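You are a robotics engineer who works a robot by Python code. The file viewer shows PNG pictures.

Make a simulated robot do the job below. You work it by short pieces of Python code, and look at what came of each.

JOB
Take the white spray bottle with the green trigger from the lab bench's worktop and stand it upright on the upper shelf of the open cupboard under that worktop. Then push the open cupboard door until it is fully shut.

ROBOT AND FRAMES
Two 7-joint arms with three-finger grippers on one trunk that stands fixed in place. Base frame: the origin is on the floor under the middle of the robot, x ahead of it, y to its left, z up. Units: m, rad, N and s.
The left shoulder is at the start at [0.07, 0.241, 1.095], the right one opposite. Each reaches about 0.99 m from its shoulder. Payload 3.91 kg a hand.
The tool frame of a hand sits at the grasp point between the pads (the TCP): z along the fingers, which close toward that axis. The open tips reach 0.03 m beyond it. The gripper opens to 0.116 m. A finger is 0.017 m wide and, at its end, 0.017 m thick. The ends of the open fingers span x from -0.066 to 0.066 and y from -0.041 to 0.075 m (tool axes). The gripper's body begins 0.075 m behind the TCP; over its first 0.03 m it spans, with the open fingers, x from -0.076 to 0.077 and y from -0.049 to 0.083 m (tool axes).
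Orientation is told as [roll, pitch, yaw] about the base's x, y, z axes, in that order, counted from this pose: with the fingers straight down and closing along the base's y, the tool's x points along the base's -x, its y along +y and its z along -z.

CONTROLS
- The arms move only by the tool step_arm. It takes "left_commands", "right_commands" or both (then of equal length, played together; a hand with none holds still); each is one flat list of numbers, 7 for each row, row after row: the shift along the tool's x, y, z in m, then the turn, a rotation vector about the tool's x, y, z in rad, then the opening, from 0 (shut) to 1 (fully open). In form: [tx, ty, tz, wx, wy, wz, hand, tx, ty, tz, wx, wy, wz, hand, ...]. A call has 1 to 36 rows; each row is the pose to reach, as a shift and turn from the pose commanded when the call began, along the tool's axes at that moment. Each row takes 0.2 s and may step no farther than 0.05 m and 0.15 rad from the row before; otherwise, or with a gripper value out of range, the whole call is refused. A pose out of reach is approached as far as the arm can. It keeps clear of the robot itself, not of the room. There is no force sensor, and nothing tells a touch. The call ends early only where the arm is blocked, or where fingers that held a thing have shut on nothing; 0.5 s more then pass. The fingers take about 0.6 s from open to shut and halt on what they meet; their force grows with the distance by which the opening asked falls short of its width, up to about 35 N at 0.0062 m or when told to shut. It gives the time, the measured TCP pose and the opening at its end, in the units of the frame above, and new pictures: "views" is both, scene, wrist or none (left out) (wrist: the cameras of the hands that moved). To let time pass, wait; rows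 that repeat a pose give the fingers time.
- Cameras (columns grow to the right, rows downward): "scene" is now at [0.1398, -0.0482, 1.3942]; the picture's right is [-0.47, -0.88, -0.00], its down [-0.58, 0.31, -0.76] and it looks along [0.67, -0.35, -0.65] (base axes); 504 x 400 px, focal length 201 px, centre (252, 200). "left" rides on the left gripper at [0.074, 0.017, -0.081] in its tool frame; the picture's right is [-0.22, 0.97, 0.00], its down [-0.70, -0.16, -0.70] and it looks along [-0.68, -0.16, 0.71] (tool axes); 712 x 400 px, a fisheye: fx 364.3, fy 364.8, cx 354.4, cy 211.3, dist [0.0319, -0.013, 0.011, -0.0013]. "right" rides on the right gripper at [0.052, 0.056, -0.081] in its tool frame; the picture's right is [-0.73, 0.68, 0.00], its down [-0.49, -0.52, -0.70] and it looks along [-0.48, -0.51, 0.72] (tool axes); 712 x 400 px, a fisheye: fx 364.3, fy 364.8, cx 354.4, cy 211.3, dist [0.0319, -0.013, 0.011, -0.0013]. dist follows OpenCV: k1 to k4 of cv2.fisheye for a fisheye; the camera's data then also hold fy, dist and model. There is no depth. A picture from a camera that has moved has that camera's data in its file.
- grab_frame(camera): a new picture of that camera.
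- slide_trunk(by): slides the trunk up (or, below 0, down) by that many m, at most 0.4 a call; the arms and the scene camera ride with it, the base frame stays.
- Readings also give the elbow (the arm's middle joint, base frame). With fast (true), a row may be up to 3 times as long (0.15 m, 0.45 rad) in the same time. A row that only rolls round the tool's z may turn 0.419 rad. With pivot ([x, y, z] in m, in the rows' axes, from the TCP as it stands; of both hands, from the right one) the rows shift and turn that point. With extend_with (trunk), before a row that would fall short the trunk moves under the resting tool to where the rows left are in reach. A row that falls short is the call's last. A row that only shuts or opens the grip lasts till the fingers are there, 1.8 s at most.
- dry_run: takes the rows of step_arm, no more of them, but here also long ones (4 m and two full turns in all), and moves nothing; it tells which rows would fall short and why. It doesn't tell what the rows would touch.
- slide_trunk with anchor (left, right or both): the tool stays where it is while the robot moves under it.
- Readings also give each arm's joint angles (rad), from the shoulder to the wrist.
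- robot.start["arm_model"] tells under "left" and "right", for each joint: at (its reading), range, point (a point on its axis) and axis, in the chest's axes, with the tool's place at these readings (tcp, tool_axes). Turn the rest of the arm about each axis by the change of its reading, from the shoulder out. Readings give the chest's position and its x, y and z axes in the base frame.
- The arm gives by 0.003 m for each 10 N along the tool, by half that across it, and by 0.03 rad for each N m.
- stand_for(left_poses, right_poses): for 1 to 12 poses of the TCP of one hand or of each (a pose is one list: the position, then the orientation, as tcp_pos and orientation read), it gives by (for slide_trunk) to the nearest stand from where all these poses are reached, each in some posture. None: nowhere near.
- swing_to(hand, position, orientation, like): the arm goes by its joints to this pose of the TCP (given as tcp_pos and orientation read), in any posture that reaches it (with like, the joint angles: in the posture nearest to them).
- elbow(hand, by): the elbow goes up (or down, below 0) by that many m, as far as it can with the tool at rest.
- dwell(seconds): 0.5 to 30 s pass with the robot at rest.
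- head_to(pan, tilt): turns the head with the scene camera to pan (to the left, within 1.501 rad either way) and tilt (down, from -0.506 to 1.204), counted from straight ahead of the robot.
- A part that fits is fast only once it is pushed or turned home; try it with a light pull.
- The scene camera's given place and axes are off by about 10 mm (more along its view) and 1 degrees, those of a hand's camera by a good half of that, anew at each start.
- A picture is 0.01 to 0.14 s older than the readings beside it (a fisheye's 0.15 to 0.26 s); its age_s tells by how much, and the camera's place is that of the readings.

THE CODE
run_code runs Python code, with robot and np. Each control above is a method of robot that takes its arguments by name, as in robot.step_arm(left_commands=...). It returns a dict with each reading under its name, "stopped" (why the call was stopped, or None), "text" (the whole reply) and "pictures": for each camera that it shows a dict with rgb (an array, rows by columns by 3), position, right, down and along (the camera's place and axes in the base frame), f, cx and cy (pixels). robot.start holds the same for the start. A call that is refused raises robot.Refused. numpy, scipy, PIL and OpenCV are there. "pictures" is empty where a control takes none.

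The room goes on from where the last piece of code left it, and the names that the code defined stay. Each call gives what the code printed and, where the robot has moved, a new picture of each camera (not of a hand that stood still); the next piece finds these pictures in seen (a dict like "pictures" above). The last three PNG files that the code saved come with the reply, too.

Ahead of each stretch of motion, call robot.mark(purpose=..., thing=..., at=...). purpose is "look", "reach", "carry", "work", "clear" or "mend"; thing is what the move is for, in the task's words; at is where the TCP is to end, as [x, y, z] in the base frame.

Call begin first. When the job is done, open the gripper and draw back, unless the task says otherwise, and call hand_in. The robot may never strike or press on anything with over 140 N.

Request:
begin()

```text
The code runs in /workdir/runs/start0.
clock: 0.0
left_tcp_pos: [0.6463, -0.079, 0.9735]
left_orientation: [0.0, 0.0, 0.001]
left_width: 0.1164
left_joint angles: [2.32, -0.175, 0.628, 1.21, 0.023, -1.388, 1.107]
left_elbow: [0.3536, 0.1593, 1.3196]
right_tcp_pos: [0.211, -0.6629, 0.8994]
right_orientation: [-0.001, -0.001, 0.0]
right_width: 0.1164
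right_joint angles: [2.677, 0.3, -1.288, 2.075, 0.789, -0.85, -1.501]
right_elbow: [0.234, -0.3788, 1.4008]
trunk travel left (down, up): [-0.632, 0.208]
chest position: [0.0039, -0.0024, 1.0946]
chest axes: [[1.0, 0.0, -0.0034], [0.0, 1.0, 0.0022], [0.0034, -0.0022, 1.0]]
head pan, tilt: [-0.489, 0.707]
at 0 s; pictures: scene, right, left
```

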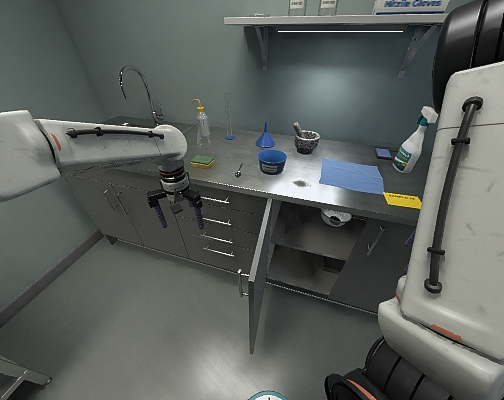

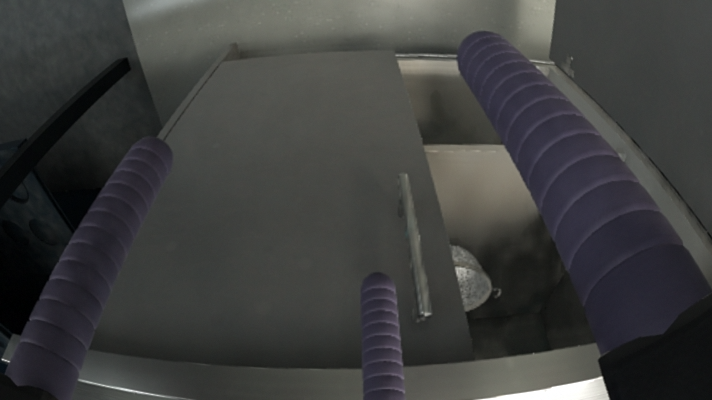

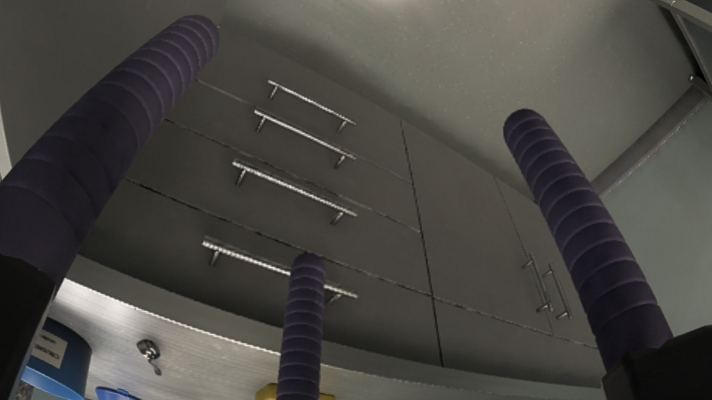

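```python
import cv2, json
from PIL import Image
S=robot.start
print(S.keys())
for k,v in S['pictures'].items():
    print(k,{a:(b if a!='rgb' else b.shape) for a,b in v.items()})
print(S['arm_model'])
def save(p,name,sc=3,crop=None):
    im=p['rgb'] if isinstance(p,dict) else p
    if crop: im=im[crop[1]:crop[3],crop[0]:crop[2]]
    im=cv2.resize(np.asarray(im),None,fx=sc,fy=sc,interpolation=cv2.INTER_CUBIC)
    Image.fromarray(im).save(name)
save(S['pictures']['scene'],'s0.png',3)
print([m for m in dir(robot) if not m.startswith('_')])
```

```text
dict_keys(['stopped', 'text', 'clock', 'left_tcp_pos', 'left_orientation', 'left_width', 'left_joint angles', 'left_elbow', 'right_tcp_pos', 'right_orientation', 'right_width', 'right_joint angles', 'right_elbow', 'trunk travel left (down, up)', 'chest position', 'chest axes', 'head pan, tilt', 'pictures', 'arm_model'])
scene {'position': array([ 0.1398, -0.0482,  1.3942]), 'right': array([-4.687e-01, -8.833e-01, -4.000e-04]), 'down': array([-0.5767,  0.3063, -0.7574]), 'along': array([ 0.6691, -0.3548, -0.653 ]), 'f': 201.3, 'cx': 252.0, 'cy': 200.0, 'age_s': 0.048, 'rgb': (400, 504, 3)}
right {'position': array([ 0.1595, -0.6074,  0.9815]), 'right': array([7.323e-01, 6.809e-01, 7.000e-04]), 'down': array([ 0.4868, -0.5243,  0.6986]), 'along': array([ 0.4761, -0.5113, -0.7155]), 'f': 364.3, 'cx': 354.4, 'cy': 211.3, 'fy': 364.8, 'dist': array([ 0.0319, -0.013 ,  0.011 , -0.0013]), 'model': 'fisheye', 'age_s': 0.219, 'rgb': (400, 712, 3)}
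left {'position': array([ 0.571 , -0.0617,  1.0543]), 'right': array([2.225e-01, 9.749e-01, 3.000e-04]), 'down': array([ 0.6967, -0.1592,  0.6995]), 'along': array([ 0.682 , -0.1554, -0.7146]), 'f': 364.3, 'cx': 354.4, 'cy': 211.3, 'fy': 364.8, 'dist': array([ 0.0319, -0.013 ,  0.011 , -0.0013]), 'model': 'fisheye', 'age_s': 0.193, 'rgb': (400, 712, 3)}
{'left': {'at': [2.31954, -0.17523, 0.62867, 1.21004, 0.02269, -1.38789, 1.10602], 'range': [[-1.15192, 2.96706], [-0.40143, 2.56563], [-2.56563, 2.56563], [0.03491, 2.51327], [-2.86234, 2.86234], [-2.86234, 2.86234], [-3.00197, 3.00197]], 'point': [[0.0663, 0.1675, 0.0002], [0.0663, 0.2434, 0.0001], [0.1461, 0.2242, 0.0748], [0.348, 0.1606, 0.2277], [0.4518, 0.0866, 0.2085], [0.6376, -0.0736, 0.1079], [0.6379, -0.0738, 0.0529]], 'axis': [[0.0, -1.0, 0.0022], [-0.6832, 0.0016, 0.7303], [-0.7191, 0.1729, -0.6731], [0.5048, 0.7956, -0.3349], [-0.7008, 0.6042, 0.3793], [-0.7775, -0.3857, 0.4966], [-0.0067, 0.0043, 1.0]], 'slides': [False, False, False, False, False, False, False], 'tcp': [0.6391, -0.0746, -0.1171], 'tool_axes': [[-1.0, 0.0004, -0.0067], [0.0004, 1.0, -0.0043], [0.0067, -0.0043, -1.0]]}, 'right': {'at': [2.67768, 0.3002, -1.28875, 2.07485, 0.78941, -0.8505, -1.50133], 'range': [[-1.15192, 2.96706], [-0.40143, 2.56563], [-2.56563, 2.56563], [0.03491, 2.51327], [-2.86234, 2.86234], [-2.86234, 2.86234], [-3.00197, 3.00197]], 'point': [[0.0663, -0.1626, 0.001], [0.0663, -0.2385, 0.0011], [0.1134, -0.2712, 0.0962], [0.2274, -0.3771, 0.3059], [0.2293, -0.4826, 0.2317], [0.2035, -0.6582, 0.0347], [0.2038, -0.6584, -0.0203]], 'axis': [[0.0, -1.0, 0.0022], [0.8958, -0.001, -0.4445], [0.4246, -0.2937, 0.8564], [0.897, 0.265, -0.3538], [-0.0973, -0.6623, -0.7429], [-0.8608, -0.0621, -0.5051], [0.006, -0.0037, -1.0]], 'slides':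 [False, False, False, False, False, False, False], 'tcp': [0.2049, -0.659, -0.1903], 'tool_axes': [[-1.0, -0.0002, -0.006], [-0.0002, 1.0, -0.0037], [0.006, -0.0037, -1.0]]}}
['Refused', 'start']
at 0 s; pictures: s0.png
```

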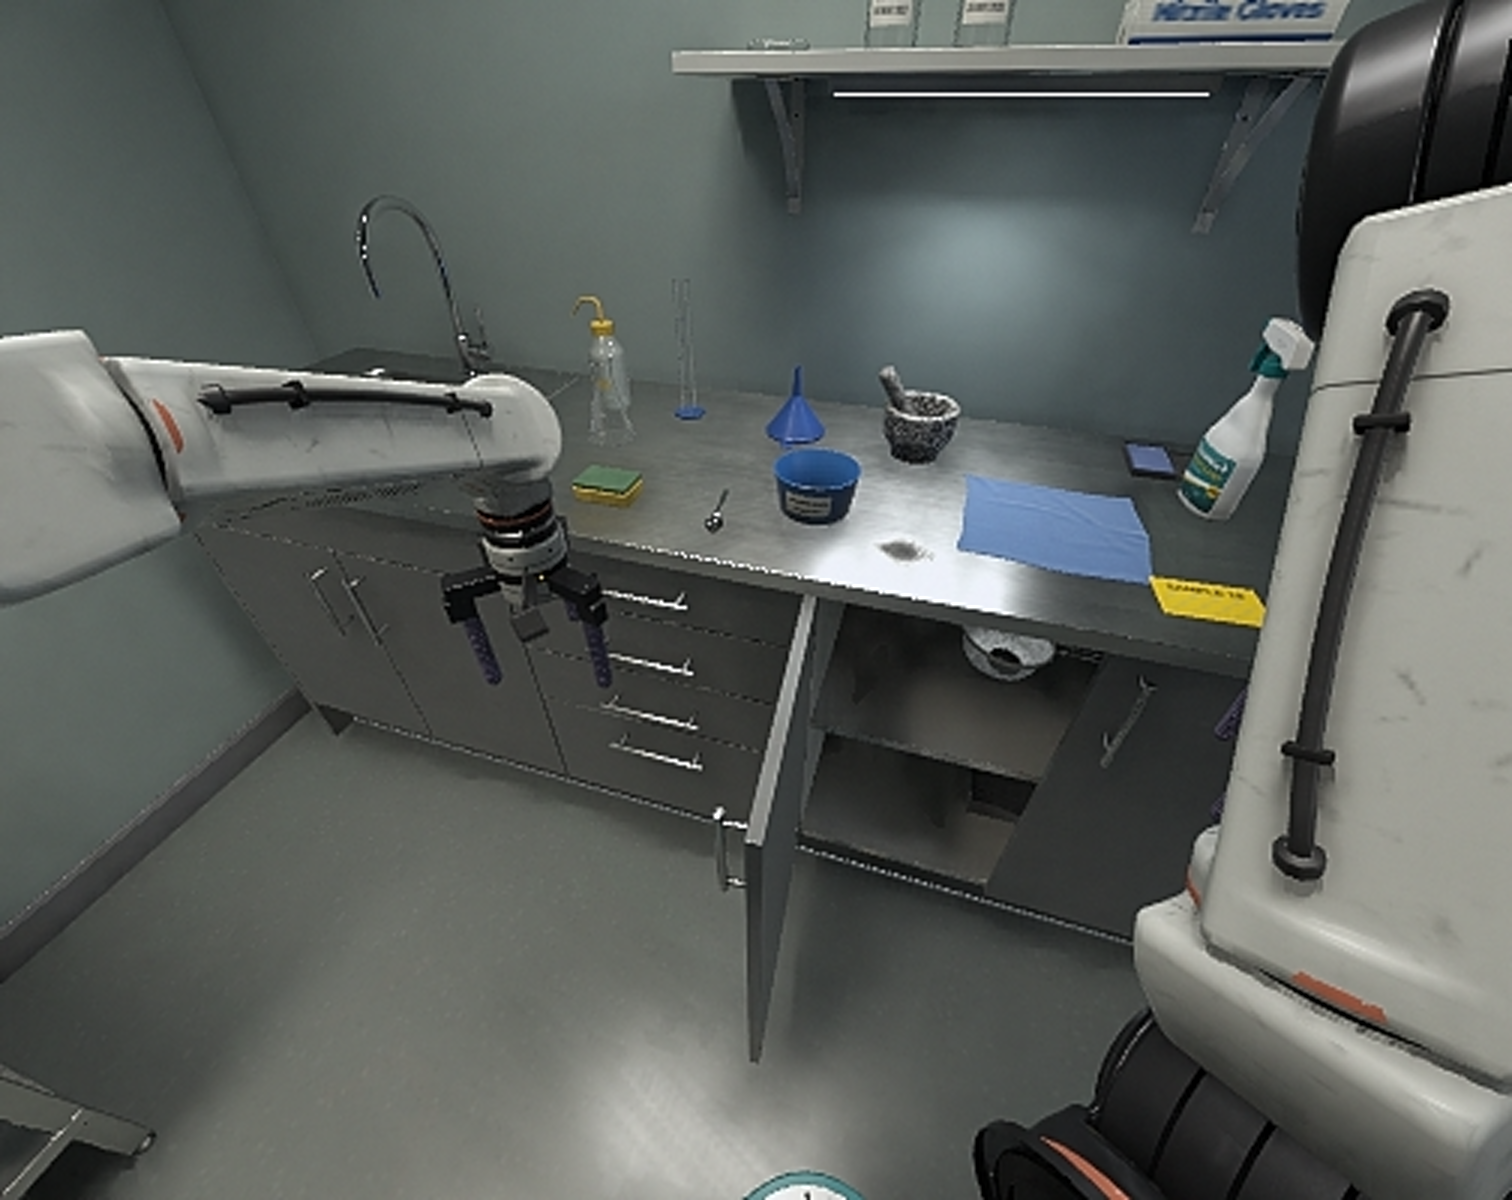

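```python
P0=S['pictures']
def ray(p,u,v):
    if p.get('model')=='fisheye':
        K=np.array([[p['f'],0,p['cx']],[0,p['fy'],p['cy']],[0,0,1.]])
        xd=(u-p['cx'])/p['f']; yd=(v-p['cy'])/p['fy']; td=np.hypot(xd,yd); k=p['dist']; t=td
        for i in range(20):
            t=td/(1+k[0]*t**2+k[1]*t**4+k[2]*t**6+k[3]*t**8)
        s=np.sin(t)/max(td,1e-9)
        d=np.array([xd*s,yd*s,np.cos(t)])
    else:
        d=np.array([(u-p['cx'])/p['f'],(v-p['cy'])/p['f'],1.])
    w=d[0]*np.array(p['right'])+d[1]*np.array(p['down'])+d[2]*np.array(p['along'])
    return np.array(p['position']),w/np.linalg.norm(w)
def proj(p,X):
    d=np.array(X)-p['position']; x=d@p['right'];y=d@p['down'];z=d@p['along']
    if p.get('model')=='fisheye':
        r=np.hypot(x,y);t=np.arctan2(r,z);k=p['dist'];td=t*(1+k[0]*t**2+k[1]*t**4+k[2]*t**6+k[3]*t**8)
        return np.array([p['cx']+p['f']*td*x/r,p['cy']+p['fy']*td*y/r])
    return np.array([p['cx']+p['f']*x/z,p['cy']+p['f']*y/z])
def onz(p,u,v,z):
    o,d=ray(p,u,v);return o+d*(z-o[2])/d[2]
def onplane(p,u,v,X0,n):
    o,d=ray(p,u,v);n=np.array(n);return o+d*((np.array(X0)-o)@n)/(d@n)
def tri(*obs):
    A=np.zeros((3,3));b=np.zeros(3);R=[ray(*o) for o in obs]
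    for o,d in R:
        M=np.eye(3)-np.outer(d,d);A+=M;b+=M@o
    X=np.linalg.solve(A,b)
    return X,[round(float(np.linalg.norm(np.cross(X-o,d))),4) for o,d in R]
def show(p,name,crop=None,sc=4,gam=1.0,step=20):
    im=np.asarray(p['rgb']); 
    if crop is None: crop=(0,0,im.shape[1],im.shape[0])
    im=im[crop[1]:crop[3],crop[0]:crop[2]]
    im=(255*(im/255.)**gam).astype(np.uint8)
    im=cv2.resize(im,None,fx=sc,fy=sc,interpolation=cv2.INTER_CUBIC).copy()
    for u in range(-(-crop[0]//step)*step,crop[2],step):
        x=int((u-crop[0]+.5)*sc);cv2.line(im,(x,0),(x,8),(255,255,0),1);cv2.putText(im,str(u),(x-10,20),0,0.4,(255,255,0),1)
        for v in range(-(-crop[1]//step)*step,crop[3],step):
            y=int((v-crop[1]+.5)*sc);cv2.circle(im,(x,y),1,(255,255,0),-1)
    for v in range(-(-crop[1]//step)*step,crop[3],step):
        y=int((v-crop[1]+.5)*sc);cv2.putText(im,str(v),(2,y+4),0,0.4,(255,255,0),1)
    Image.fromarray(im).save(name)
np.set_printoptions(precision=4,suppress=True)
show(P0['scene'],'a.png',(220,90,450,370),5,0.7,10)
show(P0['right'],'b.png',None,2,0.7)
show(P0['left'],'c.png',None,2,0.7)
```

```text
at 0 s; pictures: a.png, b.png, c.png
```

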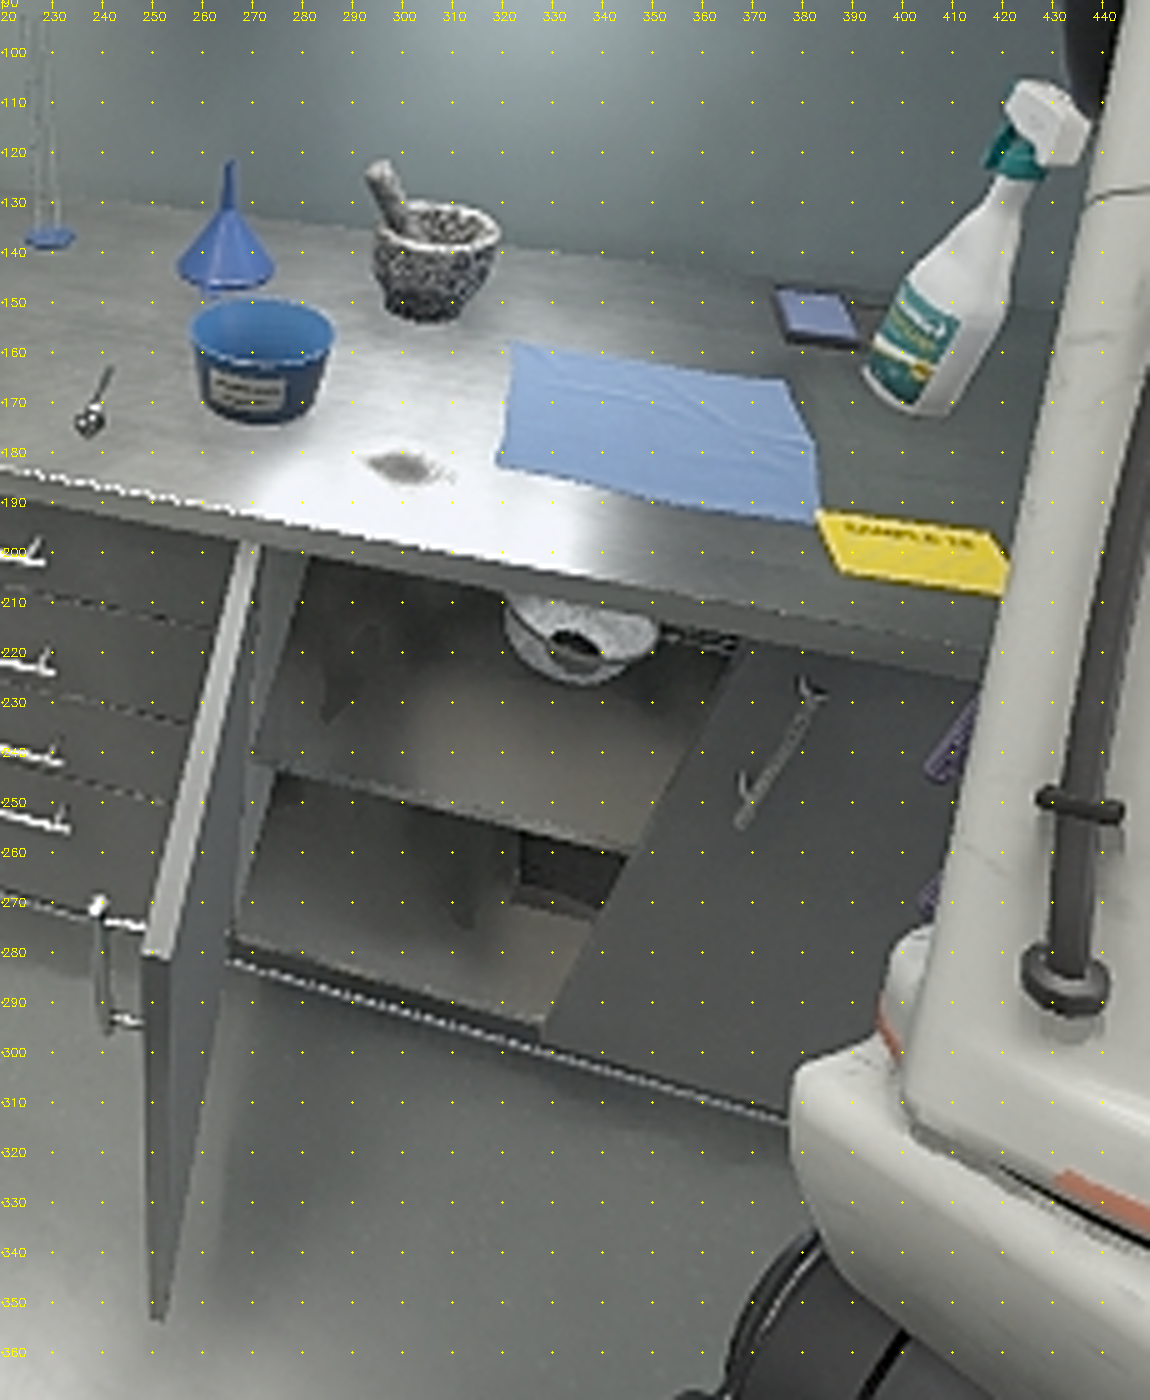

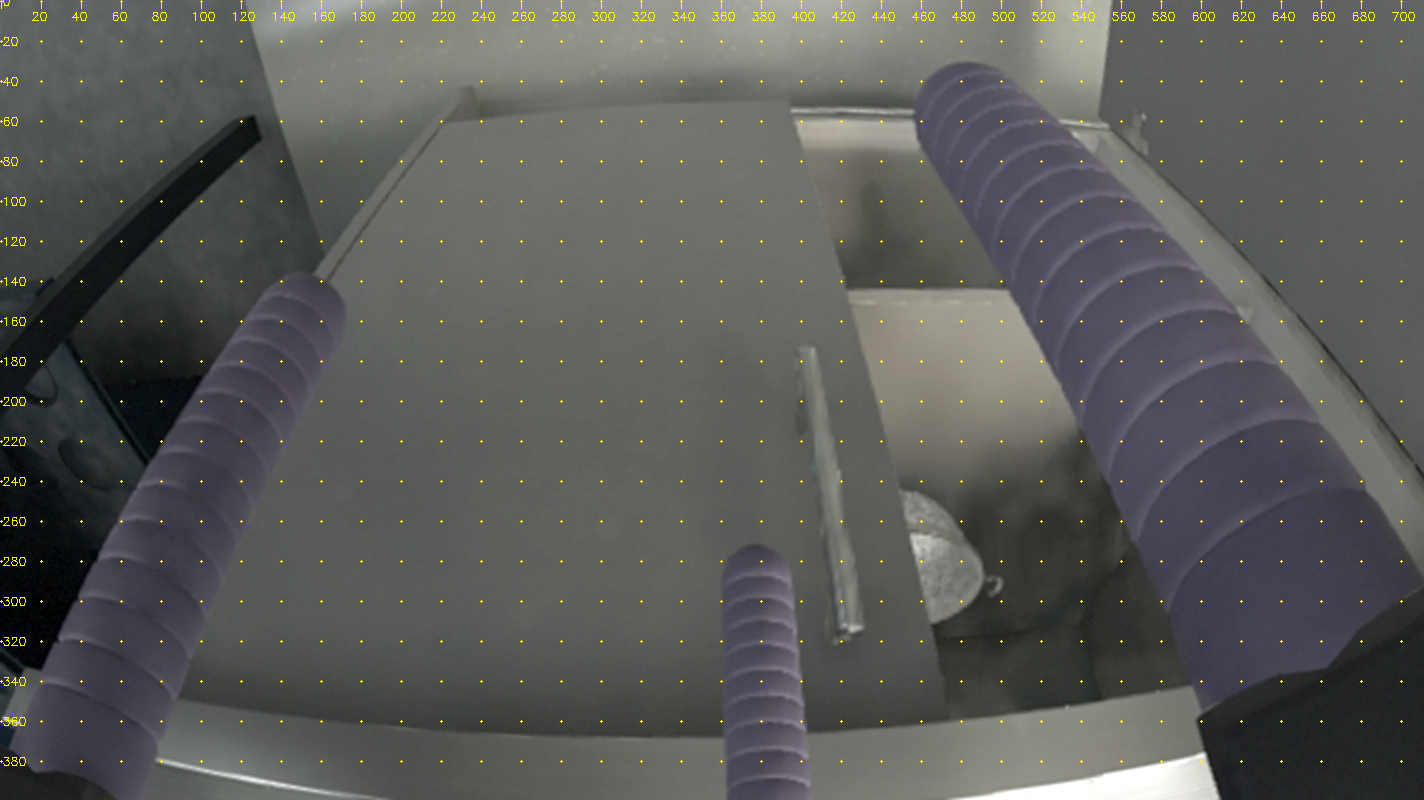

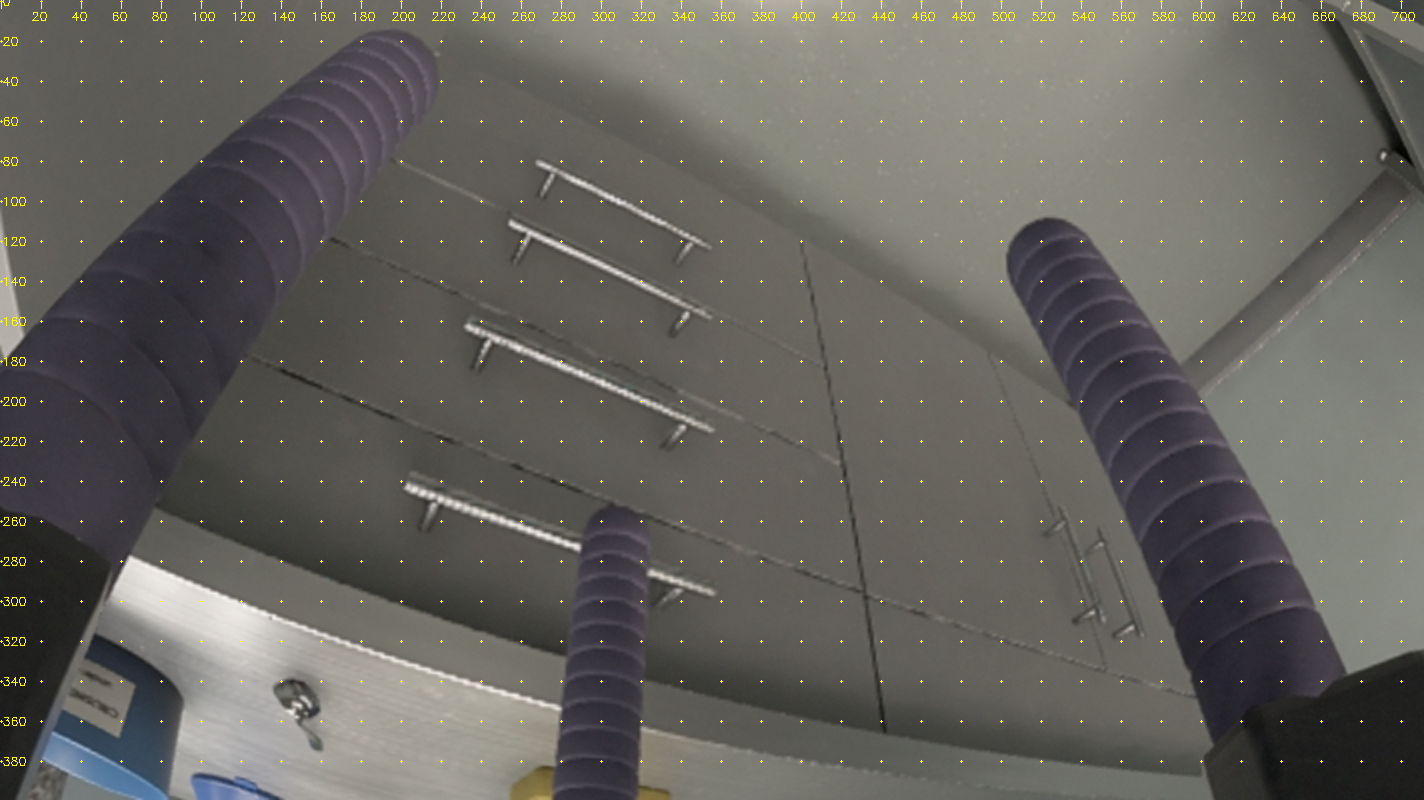

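```python
s,r,l=P0['scene'],P0['right'],P0['left']
print('hdl top',tri((s,383,229),(r,427,314)))
print('hdl bot',tri((s,367.5,254.5),(r,402,174)))
print('door corner',tri((s,327.5,297),(r,393,50)))
print('spoon',tri((s,237.5,174),(l,148,350)))
for a,b in zip([(228.5,201.5),(230,223.5),(232,242),(233,255)],[(202,242),(232,162),(254,110),(268,80)]):
    print(tri((s,*a),(l,*b)))
for z in (0.85,0.88,0.9,0.92):
    print(z,'scene edge',onz(s,222,183.5,z),onz(s,410,217,z),'right',onz(r,80,380,z),onz(r,600,376,z),'left',onz(l,65,277,z),onz(l,278,354,z))
```

```text
hdl top (array([ 0.3526, -0.7269,  0.8366]), [0.0203, 0.0203])
hdl bot (array([ 0.3684, -0.7527,  0.6392]), [0.0181, 0.0181])
door corner (array([ 0.4407, -0.7706,  0.0408]), [0.0149, 0.0149])
spoon (array([ 0.8206, -0.3311,  0.9224]), [0.0123, 0.0123])
(array([ 0.7911, -0.2727,  0.8145]), [0.0123, 0.0123])
(array([ 0.8022, -0.2785,  0.6606]), [0.0143, 0.0143])
(array([ 0.815 , -0.2872,  0.4912]), [0.0149, 0.0149])
(array([ 0.8178, -0.2876,  0.3602]), [0.0149, 0.0149])
0.85 scene edge [ 0.8639 -0.2769  0.85  ] [ 0.3314 -0.8238  0.85  ] right [ 0.1788 -1.3028  0.85  ] [ 0.7309 -0.7031  0.85  ] left [ 0.7979 -0.4924  0.85  ] [ 1.016  -0.2736  0.85  ]
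0.88 scene edge [ 0.824  -0.2643  0.88  ] [ 0.3208 -0.781   0.88  ] right [ 0.1744 -1.1442  0.88  ] [ 0.6006 -0.6813  0.88  ] left [ 0.7646 -0.4292  0.88  ] [ 0.9507 -0.2425  0.88  ]
0.9 scene edge [ 0.7974 -0.2559  0.9   ] [ 0.3138 -0.7525  0.9   ] right [ 0.1714 -1.0384  0.9   ] [ 0.5137 -0.6667  0.9   ] left [ 0.7424 -0.387   0.9   ] [ 0.9071 -0.2218  0.9   ]
0.92 scene edge [ 0.7708 -0.2474  0.92  ] [ 0.3067 -0.724   0.92  ] right [ 0.1685 -0.9326  0.92  ] [ 0.4267 -0.6522  0.92  ] left [ 0.7202 -0.3448  0.92  ] [ 0.8635 -0.201   0.92  ]
at 0 s; pictures: none, as the robot has not moved
```

```python
from scipy.spatial.transform import Rotation as Rot
R0=np.diag([-1.,1,-1])
def Rof(o): return Rot.from_euler('xyz',o).as_matrix()@R0
def oof(R): return Rot.from_matrix(R@R0.T).as_euler('xyz')
def pose(rd,h): return np.array(rd[h+'_tcp_pos']),Rof(rd[h+'_orientation'])
def tips(rd,h,z=0.0215):
    p,R=pose(rd,h);rr=rd[h+'_width']/2+0.0085
    return [p+R@np.array([rr*np.cos(a),rr*np.sin(a),z]) for a in np.radians([90,210,330])]
for h in('left','right'):
    for t in tips(S,h): print(h,t,proj(P0[h],t),proj(s,t))
show(s,'a.png',(130,140,250,280),9,0.6,10)
show(s,'b.png',(330,190,440,320),9,0.6,10)
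show(s,'c.png',(370,95,450,185),12,0.8,10)
```

```text
left [ 0.6462 -0.0123  0.952 ] [538.1787 134.6782] [163.9668 217.6324]
left [ 0.7041 -0.1123  0.952 ] [313.0496 272.6049] [191.3248 197.0379]
left [ 0.5886 -0.1124  0.952 ] [198.8234  36.055 ] [201.5123 218.5734]
right [ 0.211  -0.5962  0.8778] [508.2893  30.192 ] [408.6853 263.3019]
right [ 0.2688 -0.6963  0.878 ] [395.2264 269.0856] [409.815  236.3844]
right [ 0.1533 -0.6963  0.8779] [170.0897 129.6201] [449.8898 264.5721]
at 0 s; pictures: a.png, b.png, c.png
```

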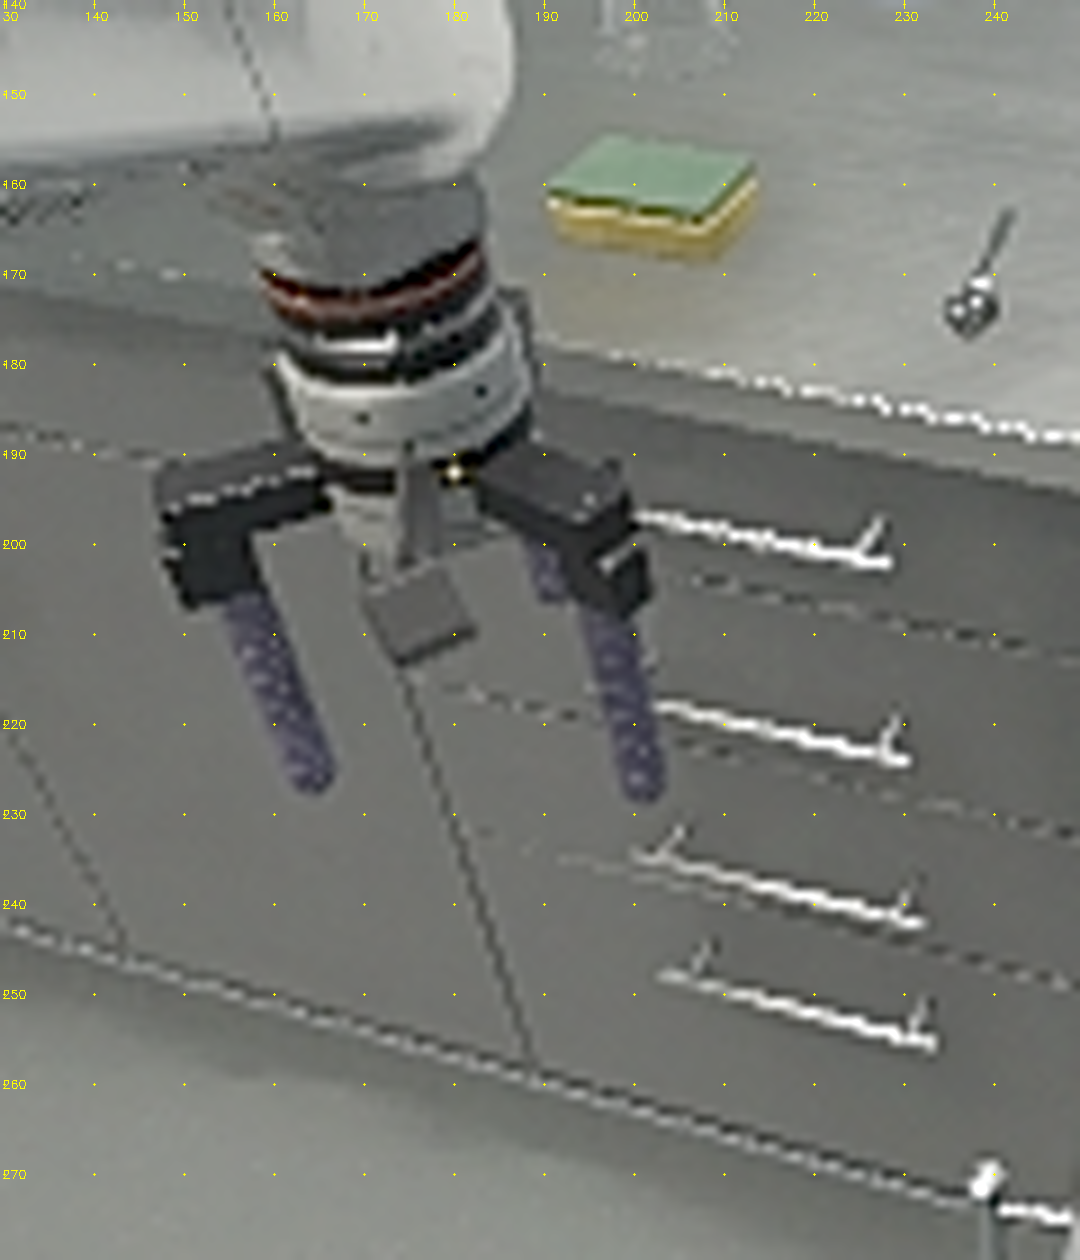

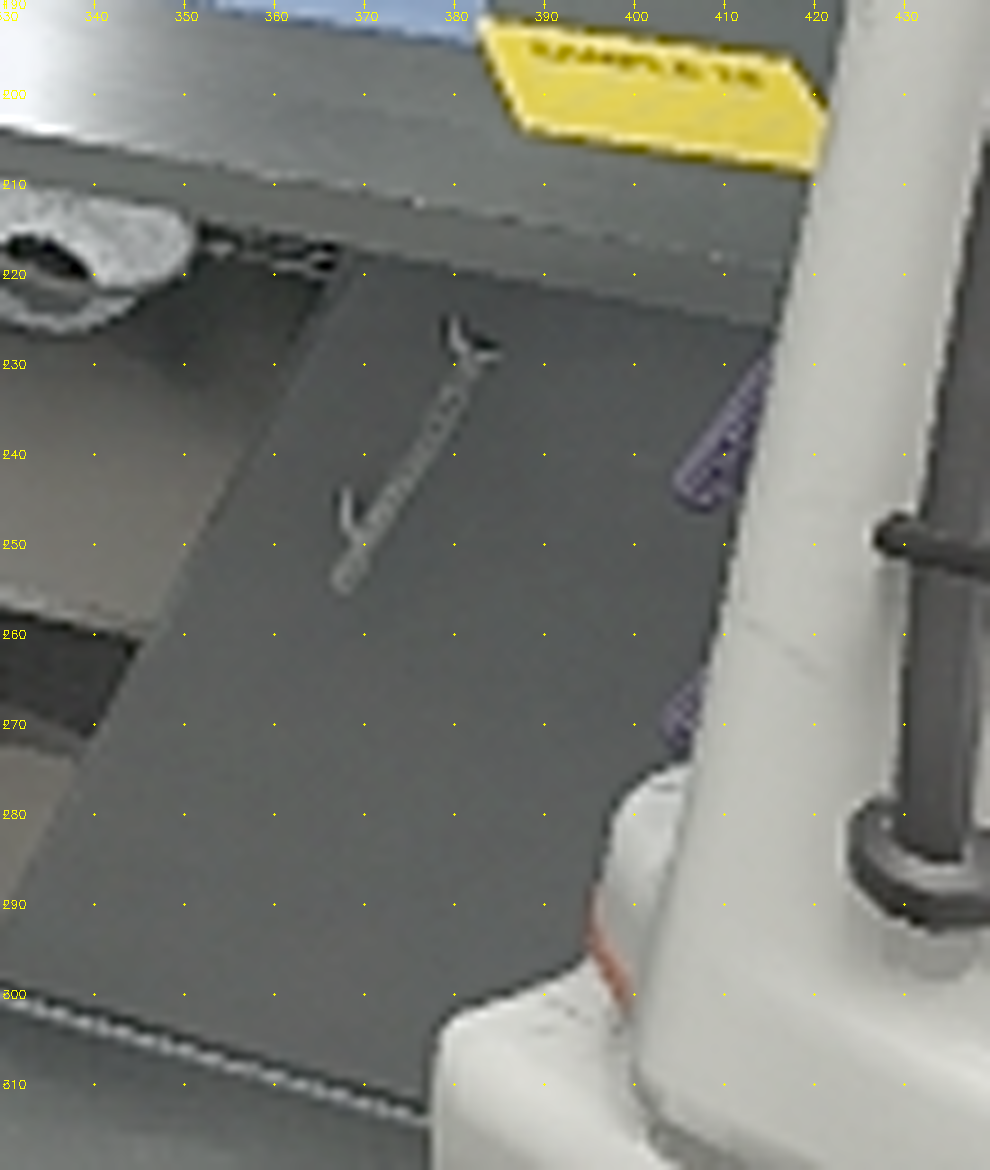

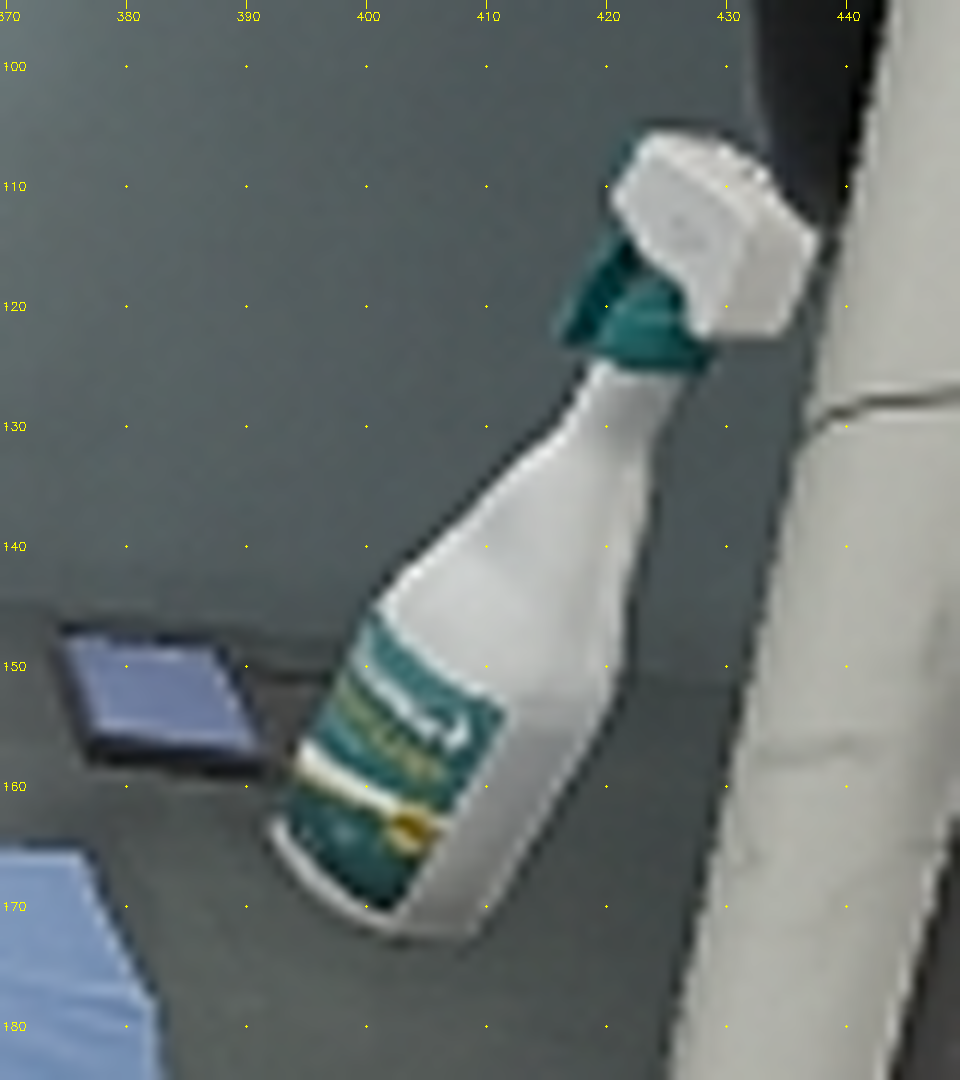

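```python
show(r,'a.png',(350,20,630,200),5,0.7,10)
show(r,'b.png',(340,190,620,400),5,0.7,10)
show(l,'c.png',(160,0,460,320),4,0.7,10)
```

```text
at 0 s; pictures: a.png, b.png, c.png
```

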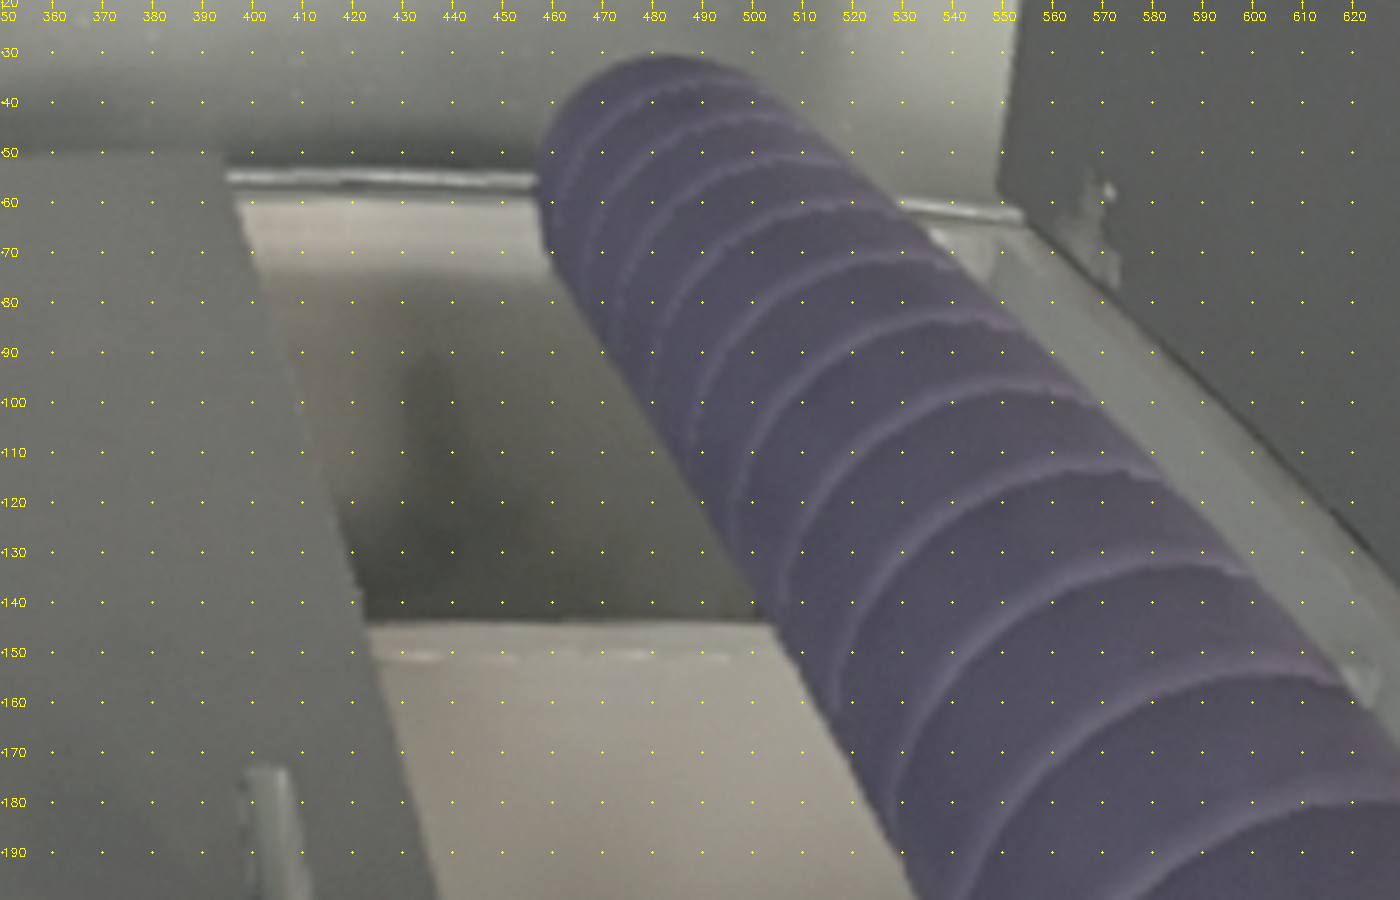

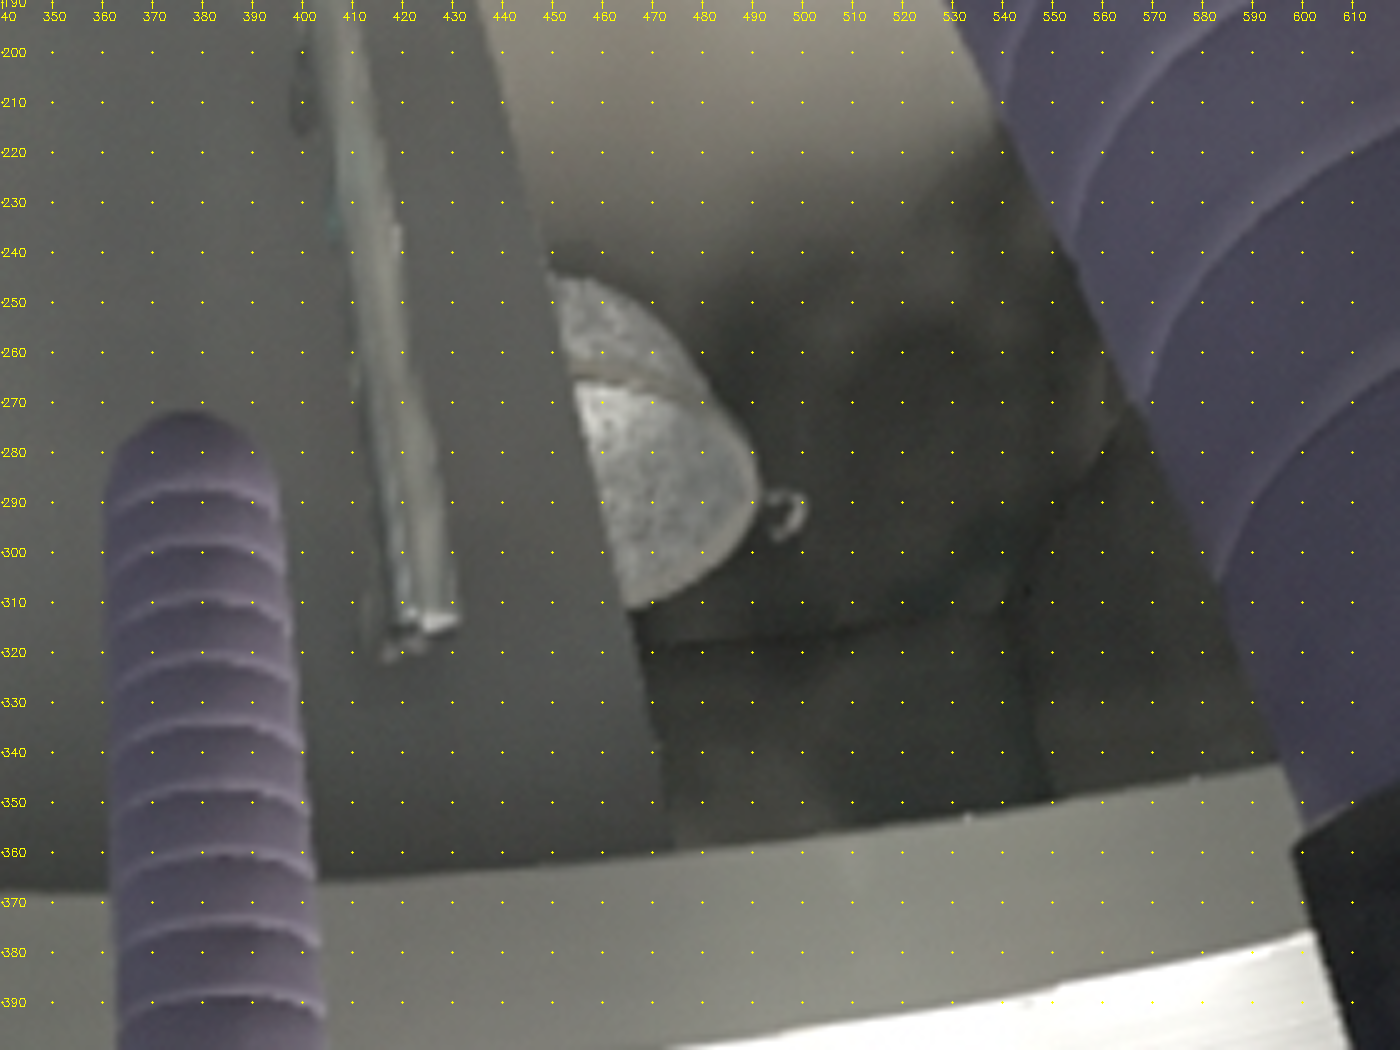

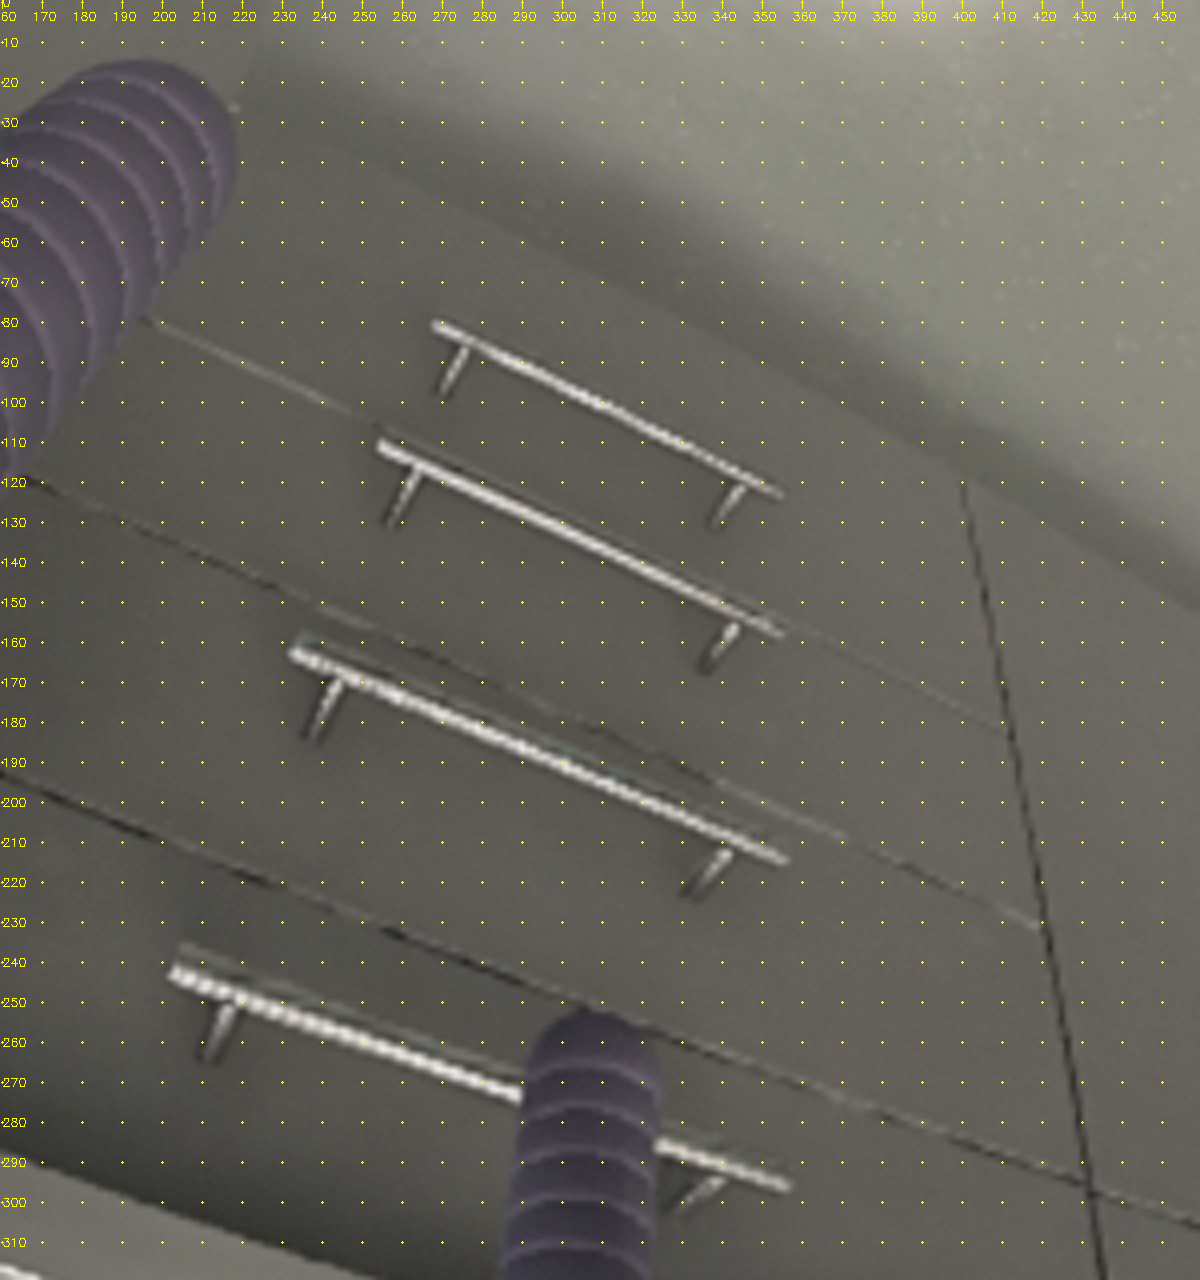

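```python
from scipy.optimize import least_squares
CAL={c:np.zeros(6) for c in('scene','left','right')}
def corr(p,c):
    M=np.array([p['right'],p['down'],p['along']]).T
    M2=M@Rot.from_rotvec(c[3:]).as_matrix()
    q=dict(p);q['position']=np.array(p['position'])+M@c[:3];q['right'],q['down'],q['along']=M2.T
    return q
def B2W(a,d,z,th=None):
    th=TH if th is None else th
    return np.array([a*np.cos(th)+d*np.sin(th),a*np.sin(th)-d*np.cos(th),z])
def W2B(X): return np.array([X[0]*np.cos(TH)+X[1]*np.sin(TH),X[0]*np.sin(TH)-X[1]*np.cos(TH),X[2]])
TH=np.radians(45)
FIX=[] # cam,pic,uv,X,sig
tl,tr=tips(S,'left'),tips(S,'right')
for uv,X in zip([(164.3,225.3),(191,204.3),(201,226.2),(406,270.5),(407.3,243.3)],tl+tr[:2]): FIX.append(('scene',s,uv,X,0.8))
for uv,X in zip([(524,130),(307.5,268),(194,39)],tl): FIX.append(('left',l,uv,X,2.5))
for uv,X in zip([(483,56),(377.5,288.5),(151,157)],tr): FIX.append(('right',r,uv,X,2.5))
OBS=[]
def ob(c,p,uvs,key,sig=None):
    for uv in uvs: OBS.append((c,p,uv,key,sig or (0.6 if c=='scene' else 1.2)))
INIT=dict(de=0.72,zt=0.92,zu=0.89,dd=0.75,dh=0.72,ah=-0.27,zh1=.83,zh2=.64,ae=-.23,zb=.1,a1=.37,a2=.55,z1=.81,z2=.66,z3=.5,z4=.35,as1=.7,ds=.79,zs=.5,zs2=.48,as2=1.1,dback=1.3,ain=.2,ar=-.65)
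ob('scene',s,[(222,183.5),(250,188.5),(376,211.9),(409,217.9),(150,170.3),(200,179.3)],(None,'de','zt'))
ob('right',r,[(80,380),(600,376),(473,399),(540,389),(180,397.5)],(None,'de','zt'),2)
ob('left',l,[(65,277),(278,353),(160,315)],(None,'de','zt'),2)
ob('right',r,[(345,367.5),(470,360),(533,353),(590,343),(100,350.5),(220,365)],(None,'de','zu'))
ob('left',l,[(160,287),(250,318),(80,253),(440,366)],(None,'de','zu'))
ob('scene',s,[(340,212),(400,223.2)],(None,'de','zu'))
ob('scene',s,[(383,228.7)],('ah','dh','zh1'));ob('right',r,[(425,315)],('ah','dh','zh1'),2)
ob('scene',s,[(367.5,254.5)],('ah','dh','zh2'));ob('right',r,[(402.5,175)],('ah','dh','zh2'),2)
ob('scene',s,[(368,219),(345,261.5),(338,274.5),(328,294)],('ae','dd',None),1)
ob('right',r,[(423,145),(436,195),(449,245),(465,311),(474,358)],('ae','dd',None))
ob('right',r,[(393.5,50.5)],('ae','dd','zb'));ob('right',r,[(222,61)],('ar','dd','zb'),2)
for z,a,b in zip(['z1','z2','z3','z4'],[(228.5,202),(230.5,224),(232.3,242),(233.5,255.5)],[(202,241),(232,161),(254,110),(267.5,80)]):
    ob('scene',s,[a],('a1','dh',z));ob('left',l,[b],('a1','dh',z))
for z,b in zip(['z1','z2','z3','z4'],[(357,295),(356.5,214),(355.5,157.5),(355,123)]): ob('left',l,[b],('a2','dh',z))
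ob('scene',s,[(199.7,234.3)],('a2','dh','z3'));ob('scene',s,[(202.7,247.5)],('a2','dh','z4'))
ob('left',l,[(412,182),(420,232),(432,297),(441,364)],('as1','dd',None));ob('left',l,[(400,119)],('as1','dd','zb'))
ob('scene',s,[(175,215.5),(183.2,240)],('as1','dd',None));ob('scene',s,[(189.2,258.5)],('as1','dd','zb'),1)
ob('right',r,[(432,150.7),(490,151)],(None,'ds','zs'));ob('right',r,[(430,144),(500,144.3)],(None,'ds','zs2'))
ob('scene',s,[(330,257.3),(345,260.5),(275,243.8)],(None,'ds','zs2'))
ob('right',r,[(470,319),(510,316.5)],(None,'dback','zs'),2)
ob('right',r,[(543,311)],('ain','dback','zs'),2);ob('right',r,[(564,273)],('ain',None,'zs'),2)
def solve(verbose=True):
    global TH,G
    names=sorted({k for o in OBS for k in o[3] if isinstance(k,str)})
    free=[]
    for c,p,uv,key,sig in OBS:
        if None in key:
            i=key.index(None);X0=[0 if k is None else (INIT[k] if isinstance(k,str) else k) for k in key];e=np.eye(3)[i]
            o,d=ray(corr(p,CAL[c]),*uv);o=W2B(o);d=W2B(d)
            free.append(np.linalg.lstsq(np.array([e,-d]).T,o-np.array(X0),rcond=None)[0][0])
    cams=list(CAL)
    x0=np.r_[np.concatenate([CAL[c] for c in cams]),TH,[INIT[n] for n in names],free]
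    def f(x):
        cal={c:x[6*i:6*i+6] for i,c in enumerate(cams)};th=x[18];g=dict(zip(names,x[19:]));fr=iter(x[19+len(names):]);res=[];ca={}
        def C(c,p):
            if id(p) not in ca: ca[id(p)]=corr(p,cal[c])
            return ca[id(p)]
        for c,p,uv,X,sig in FIX: res+=list((proj(C(c,p),X)-uv)/sig)
        for c,p,uv,key,sig in OBS:
            X=B2W(*[next(fr) if k is None else (g[k] if isinstance(k,str) else k) for k in key],th);res+=list((proj(C(c,p),X)-uv)/sig)
        for c in cams:
            k=1 if c=='scene' else .6
            res+=list(cal[c]/(k*np.array([.01,.01,.015,.017,.017,.017])))
        return np.array(res)
    R=least_squares(f,x0,loss='soft_l1',f_scale=2);x=R.x;sd=np.sqrt(np.diag(np.linalg.pinv(R.jac.T@R.jac)))
    for i,c in enumerate(cams): CAL[c]=x[6*i:6*i+6];print(c,CAL[c])
    TH=x[18];G=dict(zip(names,x[19:]));INIT.update(G)
    print('th',np.degrees(TH),'rms',np.sqrt(np.mean(R.fun**2)))
    print({n:(round(float(v),4),round(float(e),4)) for n,v,e in zip(names,x[19:],sd[19:])})
    for o,e in zip(FIX+OBS,R.fun[:-18].reshape(-1,2)):
        if np.abs(e).max()>2: print('big',o[0],o[2],o[3],e)
solve()
def C(c,p): return corr(p,CAL[c])
sc_=C('scene',s)
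for n,uv in dict(b1=(392,163.5),b2=(402,172.3),b3=(409,172.3),b4=(396,169),phone=(391,159),card=(388,204),card2=(417,196),back=(380,146.5)).items(): print(n,W2B(onz(sc_,*uv,G['zt'])))
for n,uv in dict(doortip=(251,281),doorh=(269.5,198)).items(): print(n,W2B(onz(sc_,*uv,G['zu']-.005)))
print('doorbot',W2B(onz(sc_,251.3,353.5,G['zb'])))
for uv in [(336,226),(322,215),(351,215),(365,219)]: print('obj',W2B(onz(sc_,*uv,G['zs'])))
```

```text
scene [ 0.001  -0.014  -0.009   0.0159  0.0026 -0.0018]
left [ 0.0036  0.0017 -0.0039 -0.0008 -0.0035  0.0094]
right [ 0.0068 -0.0082 -0.0015  0.0061  0.011   0.0047]
th 45.00036365715358 rms 0.36436994052176697
{'a1': (0.3714, 0.0039), 'a2': (0.5713, 0.0056), 'ae': (-0.216, 0.0037), 'ah': (-0.2625, 0.0033), 'ain': (0.2104, 0.0384), 'ar': (-0.6336, 0.0089), 'as1': (0.754, 0.0093), 'dback': (1.4187, 0.0684), 'dd': (0.825, 0.0048), 'de': (0.7772, 0.0041), 'dh': (0.7757, 0.0032), 'ds': (0.8644, 0.025), 'z1': (0.8105, 0.0028), 'z2': (0.6656, 0.0042), 'z3': (0.5206, 0.0057), 'z4': (0.3973, 0.0069), 'zb': (0.1354, 0.0133), 'zh1': (0.841, 0.0025), 'zh2': (0.6749, 0.0043), 'zs': (0.5034, 0.035), 'zs2': (0.4837, 0.0352), 'zt': (0.9102, 0.002), 'zu': (0.8812, 0.0022)}
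b1 [-0.3441  1.186   0.9102]
b2 [-0.3709  1.1087  0.9102]
b3 [-0.4022  1.1184  0.9102]
b4 [-0.351   1.1333  0.9102]
phone [-0.3493  1.236   0.9102]
card [-0.2623  0.8393  0.9102]
card2 [-0.383   0.9275  0.9102]
back [-0.3209  1.3816  0.9102]
doortip [0.1496 0.4094 0.8762]
doorh [0.1839 0.7824 0.8762]
doorbot [0.1494 0.4129 0.1354]
obj [-0.182   1.0902  0.5034]
obj [-0.0968  1.1645  0.5034]
obj [-0.2763  1.2199  0.5034]
obj [-0.3586  1.2074  0.5034]
at 0 s; pictures: none, as the robot has not moved
```

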